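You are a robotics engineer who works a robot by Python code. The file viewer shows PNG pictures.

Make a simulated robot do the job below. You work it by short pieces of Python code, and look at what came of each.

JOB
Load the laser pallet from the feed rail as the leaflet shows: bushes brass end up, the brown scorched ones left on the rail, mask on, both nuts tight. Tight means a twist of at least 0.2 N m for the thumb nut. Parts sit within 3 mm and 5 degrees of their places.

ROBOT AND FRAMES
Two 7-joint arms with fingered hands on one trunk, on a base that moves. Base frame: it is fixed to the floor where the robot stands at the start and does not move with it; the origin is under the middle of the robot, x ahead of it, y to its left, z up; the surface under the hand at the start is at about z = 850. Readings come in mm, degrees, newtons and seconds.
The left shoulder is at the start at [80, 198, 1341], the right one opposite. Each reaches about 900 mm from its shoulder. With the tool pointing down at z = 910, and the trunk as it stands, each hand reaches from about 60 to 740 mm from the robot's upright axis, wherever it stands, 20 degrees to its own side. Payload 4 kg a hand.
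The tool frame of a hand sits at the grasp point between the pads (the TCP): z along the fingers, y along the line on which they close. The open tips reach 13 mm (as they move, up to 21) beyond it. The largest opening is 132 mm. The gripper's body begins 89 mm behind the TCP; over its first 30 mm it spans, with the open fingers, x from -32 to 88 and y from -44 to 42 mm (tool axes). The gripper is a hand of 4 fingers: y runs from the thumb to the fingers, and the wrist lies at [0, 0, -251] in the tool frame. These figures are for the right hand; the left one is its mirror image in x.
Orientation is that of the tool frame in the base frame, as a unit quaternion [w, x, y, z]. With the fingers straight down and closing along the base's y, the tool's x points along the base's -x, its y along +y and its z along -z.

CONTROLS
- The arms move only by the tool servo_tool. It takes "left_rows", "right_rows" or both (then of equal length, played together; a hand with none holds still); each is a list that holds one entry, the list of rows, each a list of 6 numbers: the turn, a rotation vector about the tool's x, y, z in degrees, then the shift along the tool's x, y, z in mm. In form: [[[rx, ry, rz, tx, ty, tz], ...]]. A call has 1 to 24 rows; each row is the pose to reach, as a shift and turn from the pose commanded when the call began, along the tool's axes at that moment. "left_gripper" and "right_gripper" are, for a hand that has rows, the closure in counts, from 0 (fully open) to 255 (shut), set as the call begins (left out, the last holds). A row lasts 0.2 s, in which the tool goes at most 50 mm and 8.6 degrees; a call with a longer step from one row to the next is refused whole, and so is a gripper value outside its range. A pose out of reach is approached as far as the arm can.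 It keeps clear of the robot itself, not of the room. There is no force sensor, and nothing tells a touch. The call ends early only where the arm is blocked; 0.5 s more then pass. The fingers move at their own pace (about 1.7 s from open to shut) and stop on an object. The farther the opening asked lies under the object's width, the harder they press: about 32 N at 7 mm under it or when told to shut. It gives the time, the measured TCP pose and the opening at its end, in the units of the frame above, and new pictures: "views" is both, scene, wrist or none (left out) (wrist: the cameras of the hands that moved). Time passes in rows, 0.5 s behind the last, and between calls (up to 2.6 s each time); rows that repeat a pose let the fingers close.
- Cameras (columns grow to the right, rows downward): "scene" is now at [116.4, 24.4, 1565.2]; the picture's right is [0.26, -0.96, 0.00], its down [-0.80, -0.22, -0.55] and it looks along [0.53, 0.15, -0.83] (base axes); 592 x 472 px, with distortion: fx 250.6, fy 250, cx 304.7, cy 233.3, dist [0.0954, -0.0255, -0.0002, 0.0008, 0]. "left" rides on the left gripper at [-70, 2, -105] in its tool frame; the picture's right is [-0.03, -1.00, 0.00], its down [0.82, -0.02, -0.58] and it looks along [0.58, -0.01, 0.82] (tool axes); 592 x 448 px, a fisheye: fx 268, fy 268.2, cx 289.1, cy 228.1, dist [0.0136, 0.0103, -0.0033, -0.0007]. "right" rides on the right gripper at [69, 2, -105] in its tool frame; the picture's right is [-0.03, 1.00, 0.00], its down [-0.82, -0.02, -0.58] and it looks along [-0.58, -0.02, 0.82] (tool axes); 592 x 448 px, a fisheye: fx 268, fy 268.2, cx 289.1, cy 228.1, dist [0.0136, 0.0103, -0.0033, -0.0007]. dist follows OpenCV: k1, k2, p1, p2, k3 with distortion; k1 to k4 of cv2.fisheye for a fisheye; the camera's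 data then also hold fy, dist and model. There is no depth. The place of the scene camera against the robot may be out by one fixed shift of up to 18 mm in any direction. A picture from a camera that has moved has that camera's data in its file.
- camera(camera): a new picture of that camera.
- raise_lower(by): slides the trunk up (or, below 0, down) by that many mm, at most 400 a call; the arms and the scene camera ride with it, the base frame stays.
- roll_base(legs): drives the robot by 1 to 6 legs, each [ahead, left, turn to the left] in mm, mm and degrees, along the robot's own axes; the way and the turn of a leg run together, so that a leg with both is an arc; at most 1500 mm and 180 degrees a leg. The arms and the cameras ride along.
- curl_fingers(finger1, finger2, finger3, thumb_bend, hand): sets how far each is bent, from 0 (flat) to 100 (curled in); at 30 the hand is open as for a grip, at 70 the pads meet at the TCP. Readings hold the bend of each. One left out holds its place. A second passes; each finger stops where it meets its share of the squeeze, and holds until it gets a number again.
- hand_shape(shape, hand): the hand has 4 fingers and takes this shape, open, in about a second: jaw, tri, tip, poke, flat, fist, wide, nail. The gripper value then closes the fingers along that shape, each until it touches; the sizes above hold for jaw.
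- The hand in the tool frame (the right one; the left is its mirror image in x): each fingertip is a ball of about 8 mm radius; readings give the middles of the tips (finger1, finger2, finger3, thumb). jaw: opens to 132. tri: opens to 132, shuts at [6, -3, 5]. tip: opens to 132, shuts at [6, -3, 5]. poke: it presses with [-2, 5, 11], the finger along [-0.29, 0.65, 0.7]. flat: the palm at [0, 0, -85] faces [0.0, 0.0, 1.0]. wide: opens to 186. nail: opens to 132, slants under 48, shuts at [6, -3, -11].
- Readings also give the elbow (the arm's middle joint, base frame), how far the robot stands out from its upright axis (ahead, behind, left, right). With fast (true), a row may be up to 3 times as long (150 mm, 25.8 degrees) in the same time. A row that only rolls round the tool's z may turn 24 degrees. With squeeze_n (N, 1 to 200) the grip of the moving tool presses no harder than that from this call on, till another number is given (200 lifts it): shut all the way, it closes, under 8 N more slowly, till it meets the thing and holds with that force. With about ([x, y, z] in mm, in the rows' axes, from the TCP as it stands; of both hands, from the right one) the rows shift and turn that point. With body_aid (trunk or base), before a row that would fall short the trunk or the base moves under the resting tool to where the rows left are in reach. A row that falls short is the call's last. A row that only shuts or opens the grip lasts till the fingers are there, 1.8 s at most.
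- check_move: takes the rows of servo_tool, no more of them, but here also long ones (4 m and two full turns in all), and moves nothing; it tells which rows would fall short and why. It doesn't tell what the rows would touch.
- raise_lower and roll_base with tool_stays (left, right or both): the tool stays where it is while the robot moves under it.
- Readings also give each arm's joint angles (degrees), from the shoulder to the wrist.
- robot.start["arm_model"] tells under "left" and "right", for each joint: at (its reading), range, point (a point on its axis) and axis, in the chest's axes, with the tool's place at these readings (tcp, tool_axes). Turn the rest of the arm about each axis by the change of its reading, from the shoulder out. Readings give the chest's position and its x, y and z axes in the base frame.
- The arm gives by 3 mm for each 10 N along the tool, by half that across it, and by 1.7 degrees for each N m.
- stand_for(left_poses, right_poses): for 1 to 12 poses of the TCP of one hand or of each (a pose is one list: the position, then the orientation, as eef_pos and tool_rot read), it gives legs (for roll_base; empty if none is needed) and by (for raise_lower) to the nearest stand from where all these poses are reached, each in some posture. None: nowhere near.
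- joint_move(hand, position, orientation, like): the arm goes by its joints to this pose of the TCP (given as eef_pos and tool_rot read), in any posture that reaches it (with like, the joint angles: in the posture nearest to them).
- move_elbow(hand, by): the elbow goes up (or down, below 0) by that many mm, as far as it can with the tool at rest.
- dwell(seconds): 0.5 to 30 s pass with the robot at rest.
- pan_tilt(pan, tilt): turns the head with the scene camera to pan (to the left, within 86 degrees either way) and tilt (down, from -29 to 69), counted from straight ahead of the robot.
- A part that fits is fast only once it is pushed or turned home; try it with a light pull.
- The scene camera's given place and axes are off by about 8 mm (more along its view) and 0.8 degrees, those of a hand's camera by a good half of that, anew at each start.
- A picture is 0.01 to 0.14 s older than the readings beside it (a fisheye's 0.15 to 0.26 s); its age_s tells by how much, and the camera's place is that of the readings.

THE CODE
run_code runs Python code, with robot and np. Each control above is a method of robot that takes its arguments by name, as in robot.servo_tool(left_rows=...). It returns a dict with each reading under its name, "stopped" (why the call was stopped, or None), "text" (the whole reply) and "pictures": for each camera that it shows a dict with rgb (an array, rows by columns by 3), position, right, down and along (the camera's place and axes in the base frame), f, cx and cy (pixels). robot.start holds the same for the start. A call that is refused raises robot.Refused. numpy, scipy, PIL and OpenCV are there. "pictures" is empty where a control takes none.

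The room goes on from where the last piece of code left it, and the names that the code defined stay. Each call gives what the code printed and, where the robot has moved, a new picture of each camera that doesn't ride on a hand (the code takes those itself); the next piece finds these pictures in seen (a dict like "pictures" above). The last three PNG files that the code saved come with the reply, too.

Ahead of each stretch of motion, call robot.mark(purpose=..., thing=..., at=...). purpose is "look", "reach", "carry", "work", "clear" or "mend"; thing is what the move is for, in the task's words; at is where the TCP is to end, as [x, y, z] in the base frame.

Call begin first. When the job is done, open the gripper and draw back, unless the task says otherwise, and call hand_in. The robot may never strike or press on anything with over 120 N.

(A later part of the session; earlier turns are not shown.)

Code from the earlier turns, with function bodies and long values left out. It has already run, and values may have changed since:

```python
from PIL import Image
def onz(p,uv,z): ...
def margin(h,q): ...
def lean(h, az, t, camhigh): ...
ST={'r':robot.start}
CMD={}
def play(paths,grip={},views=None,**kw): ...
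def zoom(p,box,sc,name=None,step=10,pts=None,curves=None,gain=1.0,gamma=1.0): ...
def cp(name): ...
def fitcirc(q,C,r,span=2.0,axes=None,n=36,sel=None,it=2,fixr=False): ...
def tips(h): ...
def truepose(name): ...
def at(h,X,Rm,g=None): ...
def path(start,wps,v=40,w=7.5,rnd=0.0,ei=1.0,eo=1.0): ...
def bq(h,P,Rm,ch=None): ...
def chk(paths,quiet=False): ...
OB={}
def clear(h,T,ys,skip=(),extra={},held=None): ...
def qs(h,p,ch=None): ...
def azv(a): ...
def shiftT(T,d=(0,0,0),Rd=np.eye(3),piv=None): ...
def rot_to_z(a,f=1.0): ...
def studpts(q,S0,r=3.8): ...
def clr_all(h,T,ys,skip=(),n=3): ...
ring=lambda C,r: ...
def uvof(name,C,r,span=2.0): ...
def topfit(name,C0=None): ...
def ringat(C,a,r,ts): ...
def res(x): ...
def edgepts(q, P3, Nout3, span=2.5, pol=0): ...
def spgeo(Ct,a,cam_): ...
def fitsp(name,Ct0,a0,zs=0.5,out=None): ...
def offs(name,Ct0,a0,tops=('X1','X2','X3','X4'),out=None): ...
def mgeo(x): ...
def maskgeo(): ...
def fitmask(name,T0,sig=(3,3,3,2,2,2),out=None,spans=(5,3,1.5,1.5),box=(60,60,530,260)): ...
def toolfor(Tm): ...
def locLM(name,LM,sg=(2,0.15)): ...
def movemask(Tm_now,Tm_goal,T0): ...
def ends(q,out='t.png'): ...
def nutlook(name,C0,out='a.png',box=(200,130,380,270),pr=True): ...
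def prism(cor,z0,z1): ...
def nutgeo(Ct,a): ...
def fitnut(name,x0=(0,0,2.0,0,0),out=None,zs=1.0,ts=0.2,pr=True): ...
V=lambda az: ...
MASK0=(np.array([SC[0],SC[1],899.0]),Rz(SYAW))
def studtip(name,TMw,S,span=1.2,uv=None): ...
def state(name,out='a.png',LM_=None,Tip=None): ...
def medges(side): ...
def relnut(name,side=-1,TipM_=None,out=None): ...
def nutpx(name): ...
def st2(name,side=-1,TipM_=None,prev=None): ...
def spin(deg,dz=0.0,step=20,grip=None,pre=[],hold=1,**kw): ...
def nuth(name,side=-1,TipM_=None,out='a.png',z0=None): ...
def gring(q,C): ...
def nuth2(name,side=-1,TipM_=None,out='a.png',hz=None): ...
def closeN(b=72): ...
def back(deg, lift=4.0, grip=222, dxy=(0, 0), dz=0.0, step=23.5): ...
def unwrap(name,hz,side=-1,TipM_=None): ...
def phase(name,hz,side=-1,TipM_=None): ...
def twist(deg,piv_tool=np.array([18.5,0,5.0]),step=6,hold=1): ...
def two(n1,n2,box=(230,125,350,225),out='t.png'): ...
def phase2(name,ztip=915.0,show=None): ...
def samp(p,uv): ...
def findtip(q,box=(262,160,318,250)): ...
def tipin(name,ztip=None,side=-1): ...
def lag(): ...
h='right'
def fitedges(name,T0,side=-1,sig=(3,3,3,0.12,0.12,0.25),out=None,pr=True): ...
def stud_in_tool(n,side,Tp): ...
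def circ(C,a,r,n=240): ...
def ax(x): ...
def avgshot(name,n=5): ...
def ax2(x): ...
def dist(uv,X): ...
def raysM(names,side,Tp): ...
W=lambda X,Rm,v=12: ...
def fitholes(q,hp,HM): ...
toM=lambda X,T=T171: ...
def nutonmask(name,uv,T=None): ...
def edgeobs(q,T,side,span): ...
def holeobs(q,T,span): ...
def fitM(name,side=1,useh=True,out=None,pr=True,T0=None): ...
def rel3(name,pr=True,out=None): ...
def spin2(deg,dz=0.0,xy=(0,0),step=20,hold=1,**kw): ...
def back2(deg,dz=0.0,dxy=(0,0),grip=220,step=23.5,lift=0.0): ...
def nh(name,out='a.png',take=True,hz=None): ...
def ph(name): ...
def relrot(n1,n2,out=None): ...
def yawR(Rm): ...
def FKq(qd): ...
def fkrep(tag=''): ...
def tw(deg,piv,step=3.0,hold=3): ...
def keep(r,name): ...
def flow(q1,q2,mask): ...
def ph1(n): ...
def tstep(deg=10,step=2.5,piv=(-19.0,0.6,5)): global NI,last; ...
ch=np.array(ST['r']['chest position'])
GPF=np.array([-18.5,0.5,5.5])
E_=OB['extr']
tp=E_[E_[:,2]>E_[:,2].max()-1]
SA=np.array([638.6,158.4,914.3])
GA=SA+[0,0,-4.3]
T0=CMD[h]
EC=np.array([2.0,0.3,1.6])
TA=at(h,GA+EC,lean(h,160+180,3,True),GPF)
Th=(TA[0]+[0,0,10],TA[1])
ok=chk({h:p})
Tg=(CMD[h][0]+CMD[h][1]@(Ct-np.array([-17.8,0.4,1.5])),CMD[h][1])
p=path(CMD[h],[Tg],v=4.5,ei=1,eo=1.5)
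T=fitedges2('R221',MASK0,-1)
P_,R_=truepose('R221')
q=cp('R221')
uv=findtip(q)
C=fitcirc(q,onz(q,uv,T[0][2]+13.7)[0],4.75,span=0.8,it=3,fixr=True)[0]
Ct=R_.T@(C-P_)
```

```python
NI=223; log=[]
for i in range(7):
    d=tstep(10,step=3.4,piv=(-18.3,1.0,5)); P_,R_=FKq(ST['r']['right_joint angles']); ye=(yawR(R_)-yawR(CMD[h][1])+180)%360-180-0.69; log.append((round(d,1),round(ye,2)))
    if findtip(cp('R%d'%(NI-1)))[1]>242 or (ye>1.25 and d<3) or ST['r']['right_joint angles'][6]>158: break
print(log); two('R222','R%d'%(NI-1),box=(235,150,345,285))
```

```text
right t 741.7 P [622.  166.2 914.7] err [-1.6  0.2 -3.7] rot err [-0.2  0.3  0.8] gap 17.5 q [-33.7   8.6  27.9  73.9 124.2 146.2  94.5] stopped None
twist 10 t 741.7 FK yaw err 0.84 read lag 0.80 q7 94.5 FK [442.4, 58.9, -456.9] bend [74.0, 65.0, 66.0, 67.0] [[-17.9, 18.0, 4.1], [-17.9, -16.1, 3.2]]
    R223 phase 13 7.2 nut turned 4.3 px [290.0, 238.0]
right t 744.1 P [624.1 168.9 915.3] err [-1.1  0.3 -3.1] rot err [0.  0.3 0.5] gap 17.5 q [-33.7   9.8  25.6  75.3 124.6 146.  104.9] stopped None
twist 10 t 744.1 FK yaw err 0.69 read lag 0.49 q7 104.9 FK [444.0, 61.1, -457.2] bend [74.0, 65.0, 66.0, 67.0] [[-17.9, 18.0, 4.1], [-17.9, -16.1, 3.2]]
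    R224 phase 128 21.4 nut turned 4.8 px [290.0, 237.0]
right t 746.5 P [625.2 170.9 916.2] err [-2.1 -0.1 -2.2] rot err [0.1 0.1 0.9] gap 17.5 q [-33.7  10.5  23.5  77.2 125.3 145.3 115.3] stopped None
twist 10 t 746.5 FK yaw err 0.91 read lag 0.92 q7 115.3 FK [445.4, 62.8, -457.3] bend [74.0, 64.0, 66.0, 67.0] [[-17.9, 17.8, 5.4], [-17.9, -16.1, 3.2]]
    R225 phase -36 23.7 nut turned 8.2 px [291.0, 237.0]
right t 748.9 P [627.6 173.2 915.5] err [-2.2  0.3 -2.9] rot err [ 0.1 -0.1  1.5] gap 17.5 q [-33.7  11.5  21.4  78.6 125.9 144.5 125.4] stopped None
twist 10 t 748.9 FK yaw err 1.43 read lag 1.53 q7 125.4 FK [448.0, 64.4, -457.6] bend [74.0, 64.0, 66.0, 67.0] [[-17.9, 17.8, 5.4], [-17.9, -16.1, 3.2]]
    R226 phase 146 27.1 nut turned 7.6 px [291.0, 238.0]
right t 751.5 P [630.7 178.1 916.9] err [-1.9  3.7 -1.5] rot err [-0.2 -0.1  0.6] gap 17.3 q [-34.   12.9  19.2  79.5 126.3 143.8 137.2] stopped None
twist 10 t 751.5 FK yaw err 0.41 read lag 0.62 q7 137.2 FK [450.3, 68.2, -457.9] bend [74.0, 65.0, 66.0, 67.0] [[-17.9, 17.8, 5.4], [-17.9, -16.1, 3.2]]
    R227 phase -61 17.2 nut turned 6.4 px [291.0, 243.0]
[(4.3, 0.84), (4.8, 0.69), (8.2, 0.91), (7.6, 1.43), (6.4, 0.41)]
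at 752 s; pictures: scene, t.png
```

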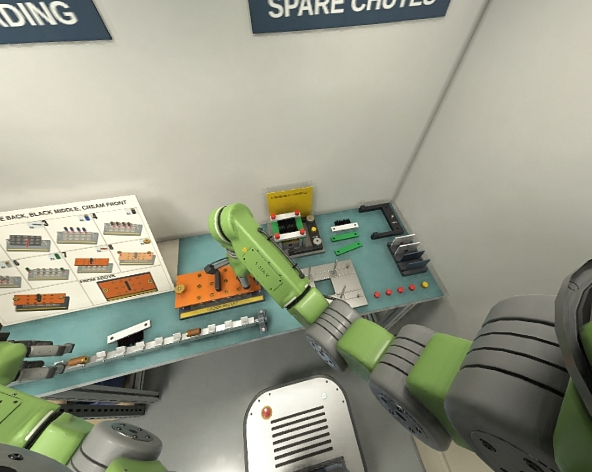

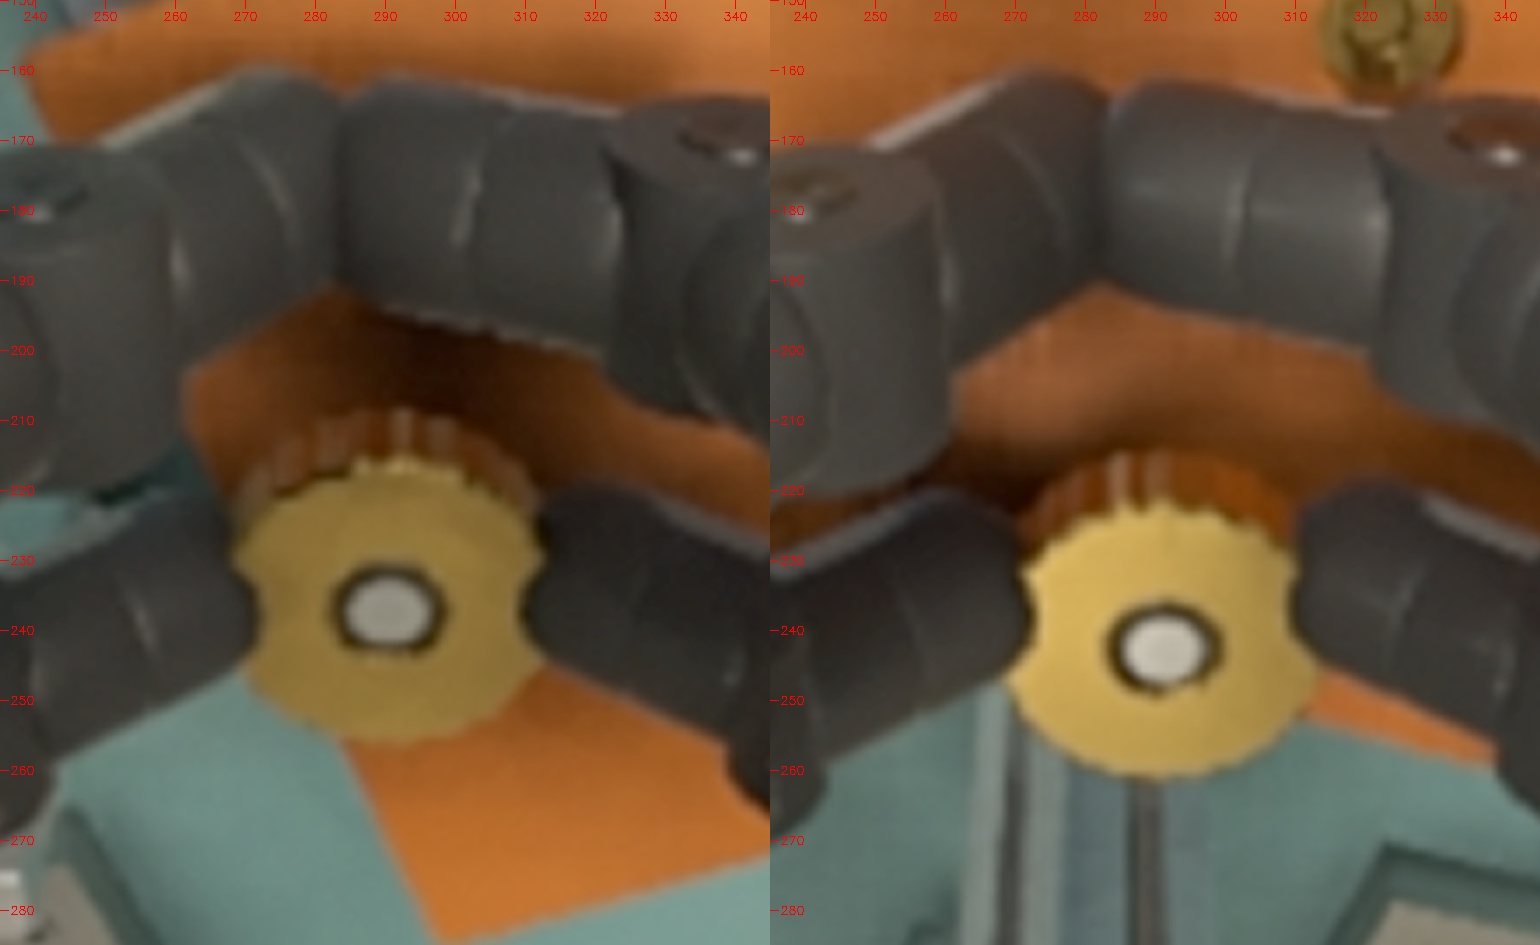

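```python
robot.mark(purpose='clear',thing='first thumb nut',at=[590.0,190.0,985.0])
T0=CMD[h]; play({h:[T0]*5},grip={h:190}); fkrep('released'); print(tips(h).tolist()); avgshot('R228',2); print(ph1('R228')[:2])
if np.abs(tips(h)[1:3,1]).min()>22.5:
    Tl=(np.array([585.,200,990]),lean(h,170,10,False))
    p=path(T0,[(T0[0]+[0,0,20],T0[1],10),(T0[0]+[-10,6,45],None,16),Tl+(16,)],w=8,rnd=1.0,ei=1,eo=1.5); p+=[p[-1]]
    print(len(p),[clear(h,T,(25,25,25,25),skip=('nutA','tR'))[:2] for T in p[::2]])
    if chk({h:p}):
        play({h:p}); avgshot('R229',4); Image.fromarray(cp('R229')['rgb']).resize((1776,1344),Image.BICUBIC).save('a.png')
```

```text
right t 754.4 P [631.2 174.4 916.7] err [-1.4 -0.  -1.7] rot err [-0.2 -0.3  0. ] gap 35.2 q [-33.9  12.8  19.4  79.6 125.7 144.2 137. ] stopped None
released t 754.4 FK yaw err 0.11 read lag 0.04 q7 137.0 FK [451.2, 66.4, -456.7] bend [60.0, 60.0, 60.0, 59.0] [[-18.4, 25.1, 5.8], [-17.1, -25.4, 4.9]]
[[17.9, 25.0, 4.9], [-18.4, 25.1, 5.8], [-17.1, -25.4, 4.9], [18.6, -24.8, 5.7]]
(-76, 25.3)
14 [(10.4, 'mask'), (32.8, 'mask'), (54.5, 'mask'), (53.9, 'mask'), (56.5, 'mask'), (99, None), (99, None)]
14 rows: every row is in reach
right t 757.8 P [583.2 199.4 987.5] err [-1.8 -0.6 -2.5] rot err [-0.2 -0.   0.1] gap 35.2 q [-46.3  -6.5  51.9  74.2 108.8 150.4  79.3] stopped None
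at 758 s; pictures: scene, a.png
```

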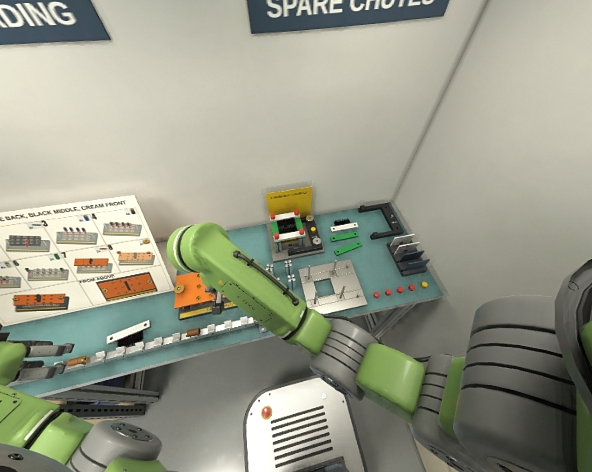

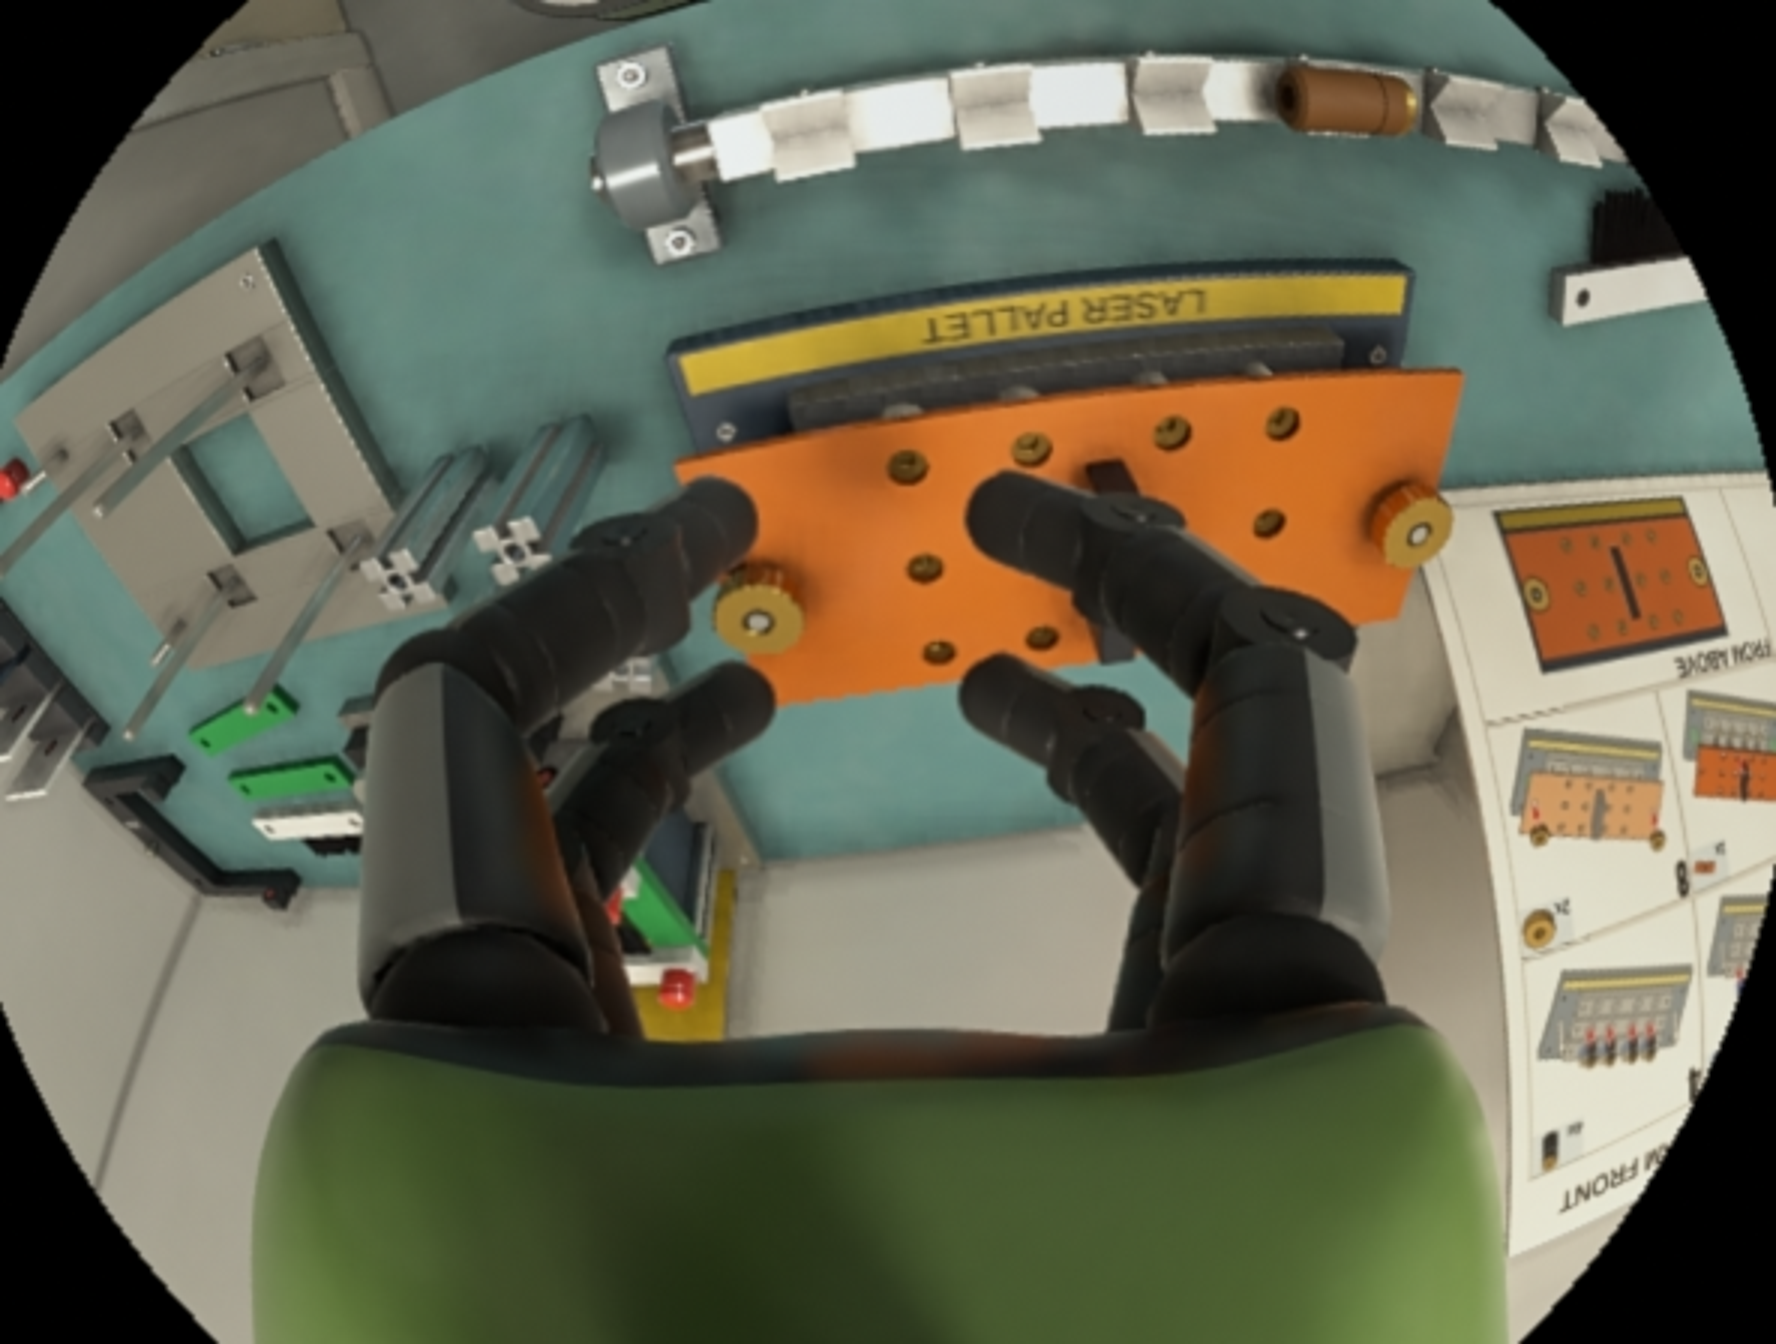

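```python
Tr=(np.array([480.,-20,1040]),lean(h,180,8,False)); Tlf=(CMD['left'][0]+[-50,0,35],CMD['left'][1])
p=path(CMD[h],[(np.array([545.,140,1020]),None,26),Tr+(30,)],rnd=1.0,ei=1,eo=1.5); pl=path(CMD['left'],[Tlf],v=8,ei=1,eo=1.5)
print([clear(h,T,(74,74,74,74))[:2] for T in p[::2]],[clear('left',T,(74,74,74,74))[:2] for T in pl[::2]]); qs(h,p)
if chk({h:p,'left':pl}):
    robot.mark(purpose='clear',thing='laser pallet',at=Tr[0].tolist())
    play({h:p+[p[-1]],'left':pl},grip={h:60,'left':60})
    acc=[robot.camera(camera='scene')['pictures']['scene']['rgb'].astype(float) for i in range(5)]; S_=np.mean(acc,0).clip(0,255).astype(np.uint8)
    Image.fromarray(S_[170:400,0:460]).resize((1840,920),Image.BICUBIC).save('a.png')
    Image.fromarray(robot.start['pictures']['scene']['rgb'][130:400,60:592]).resize((1596,810),Image.BICUBIC).save('b.png')
```

```text
[(99, None), (99, None), (99, None), (99, None), (99, None), (99, None)] [(99, None), (99, None), (99, None), (99, None), (99, None)]
margins [23, 17, 15, 10, 11, 10, 9, 5, 5, 2, 2] q5 [117, 107, 111, 107] q7 [87, 73, 62, 39]
11 rows: every row is in reach
right t 760.6 P [ 478.5  -18.5 1038.5] err [-1.5  1.5 -1.5] rot err [-0.1  0.2 -0. ] gap 98.2 q [-20.1 -65.7  80.6 107.2 112.7 152.9  43.7] stopped None
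left t 760.6 P [ 460.6  568.8 1030.7] err [ 0.6 -1.2 -2.3] rot err [-0.   0.1 -0.1] gap 98.5 q [ 64.1 -41.   84.9  75.5 127.5 158.4 -54.8] stopped None
at 761 s; pictures: scene, a.png, b.png
```

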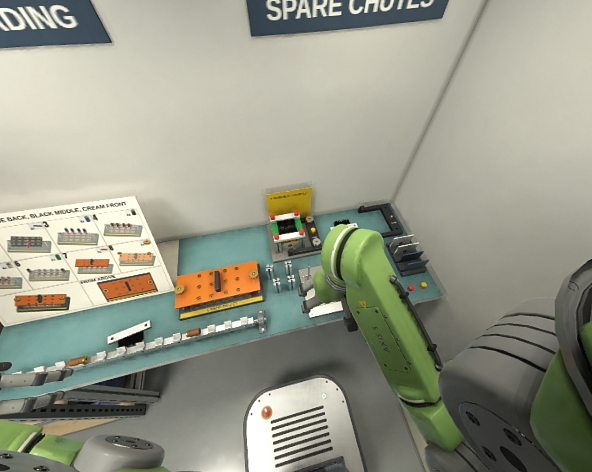

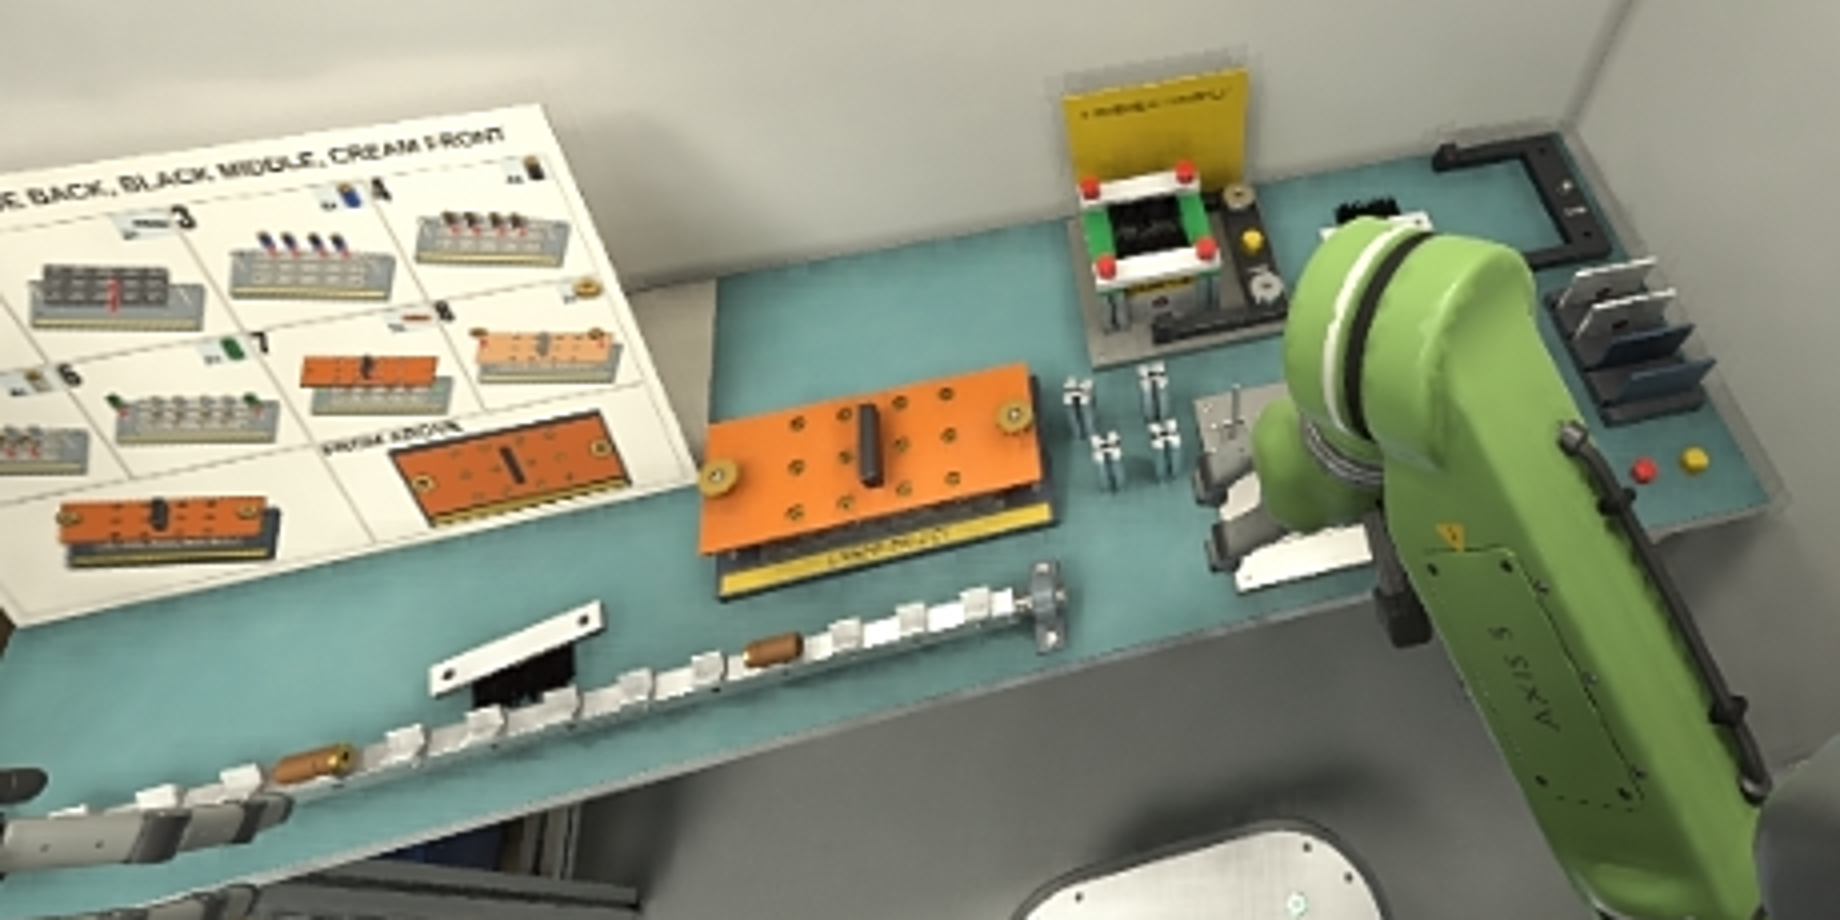

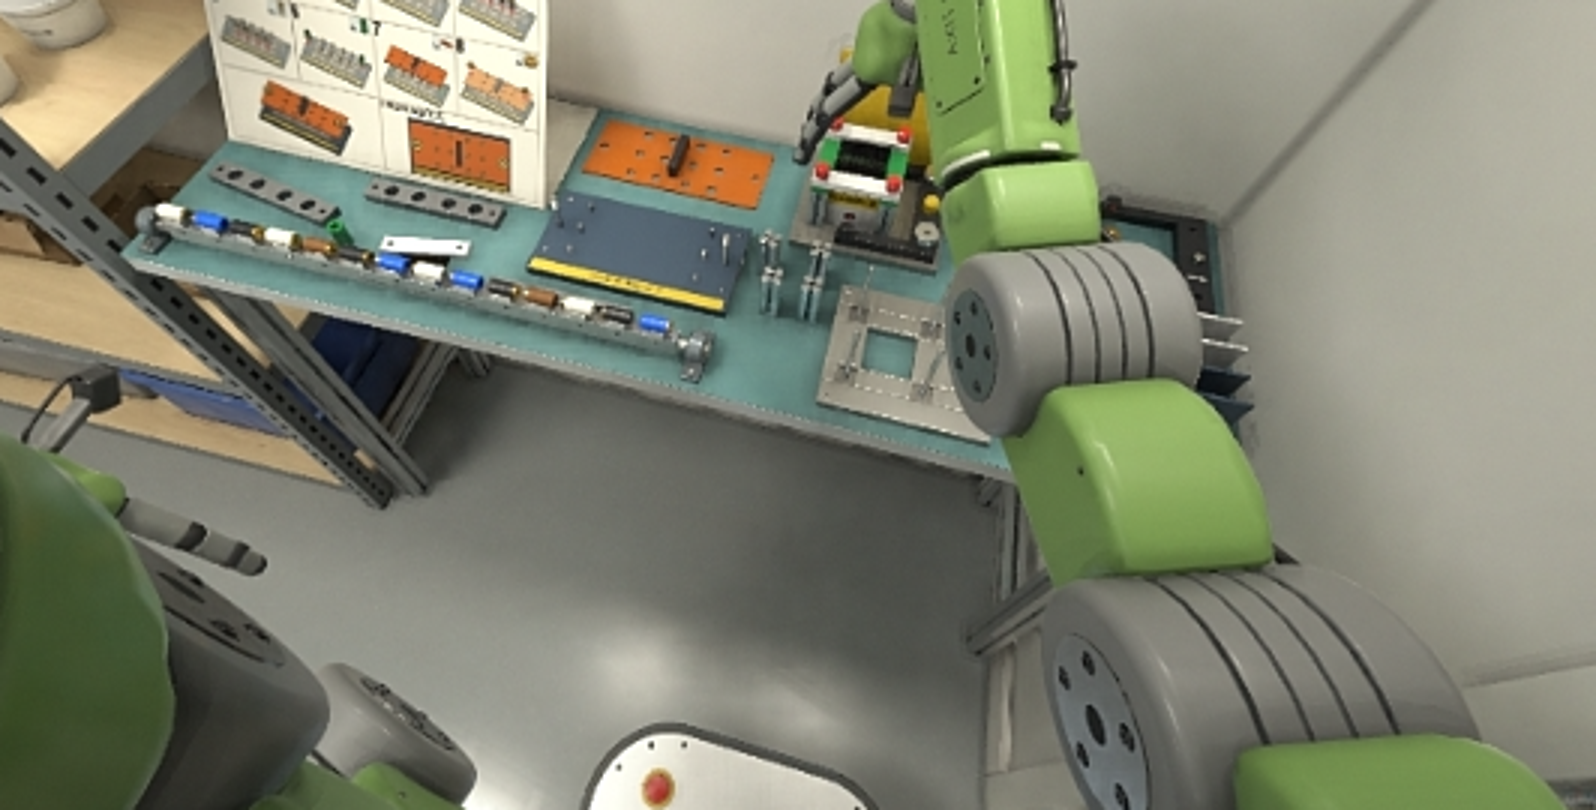

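Request:
hand_in()

```text
Handed in.
```

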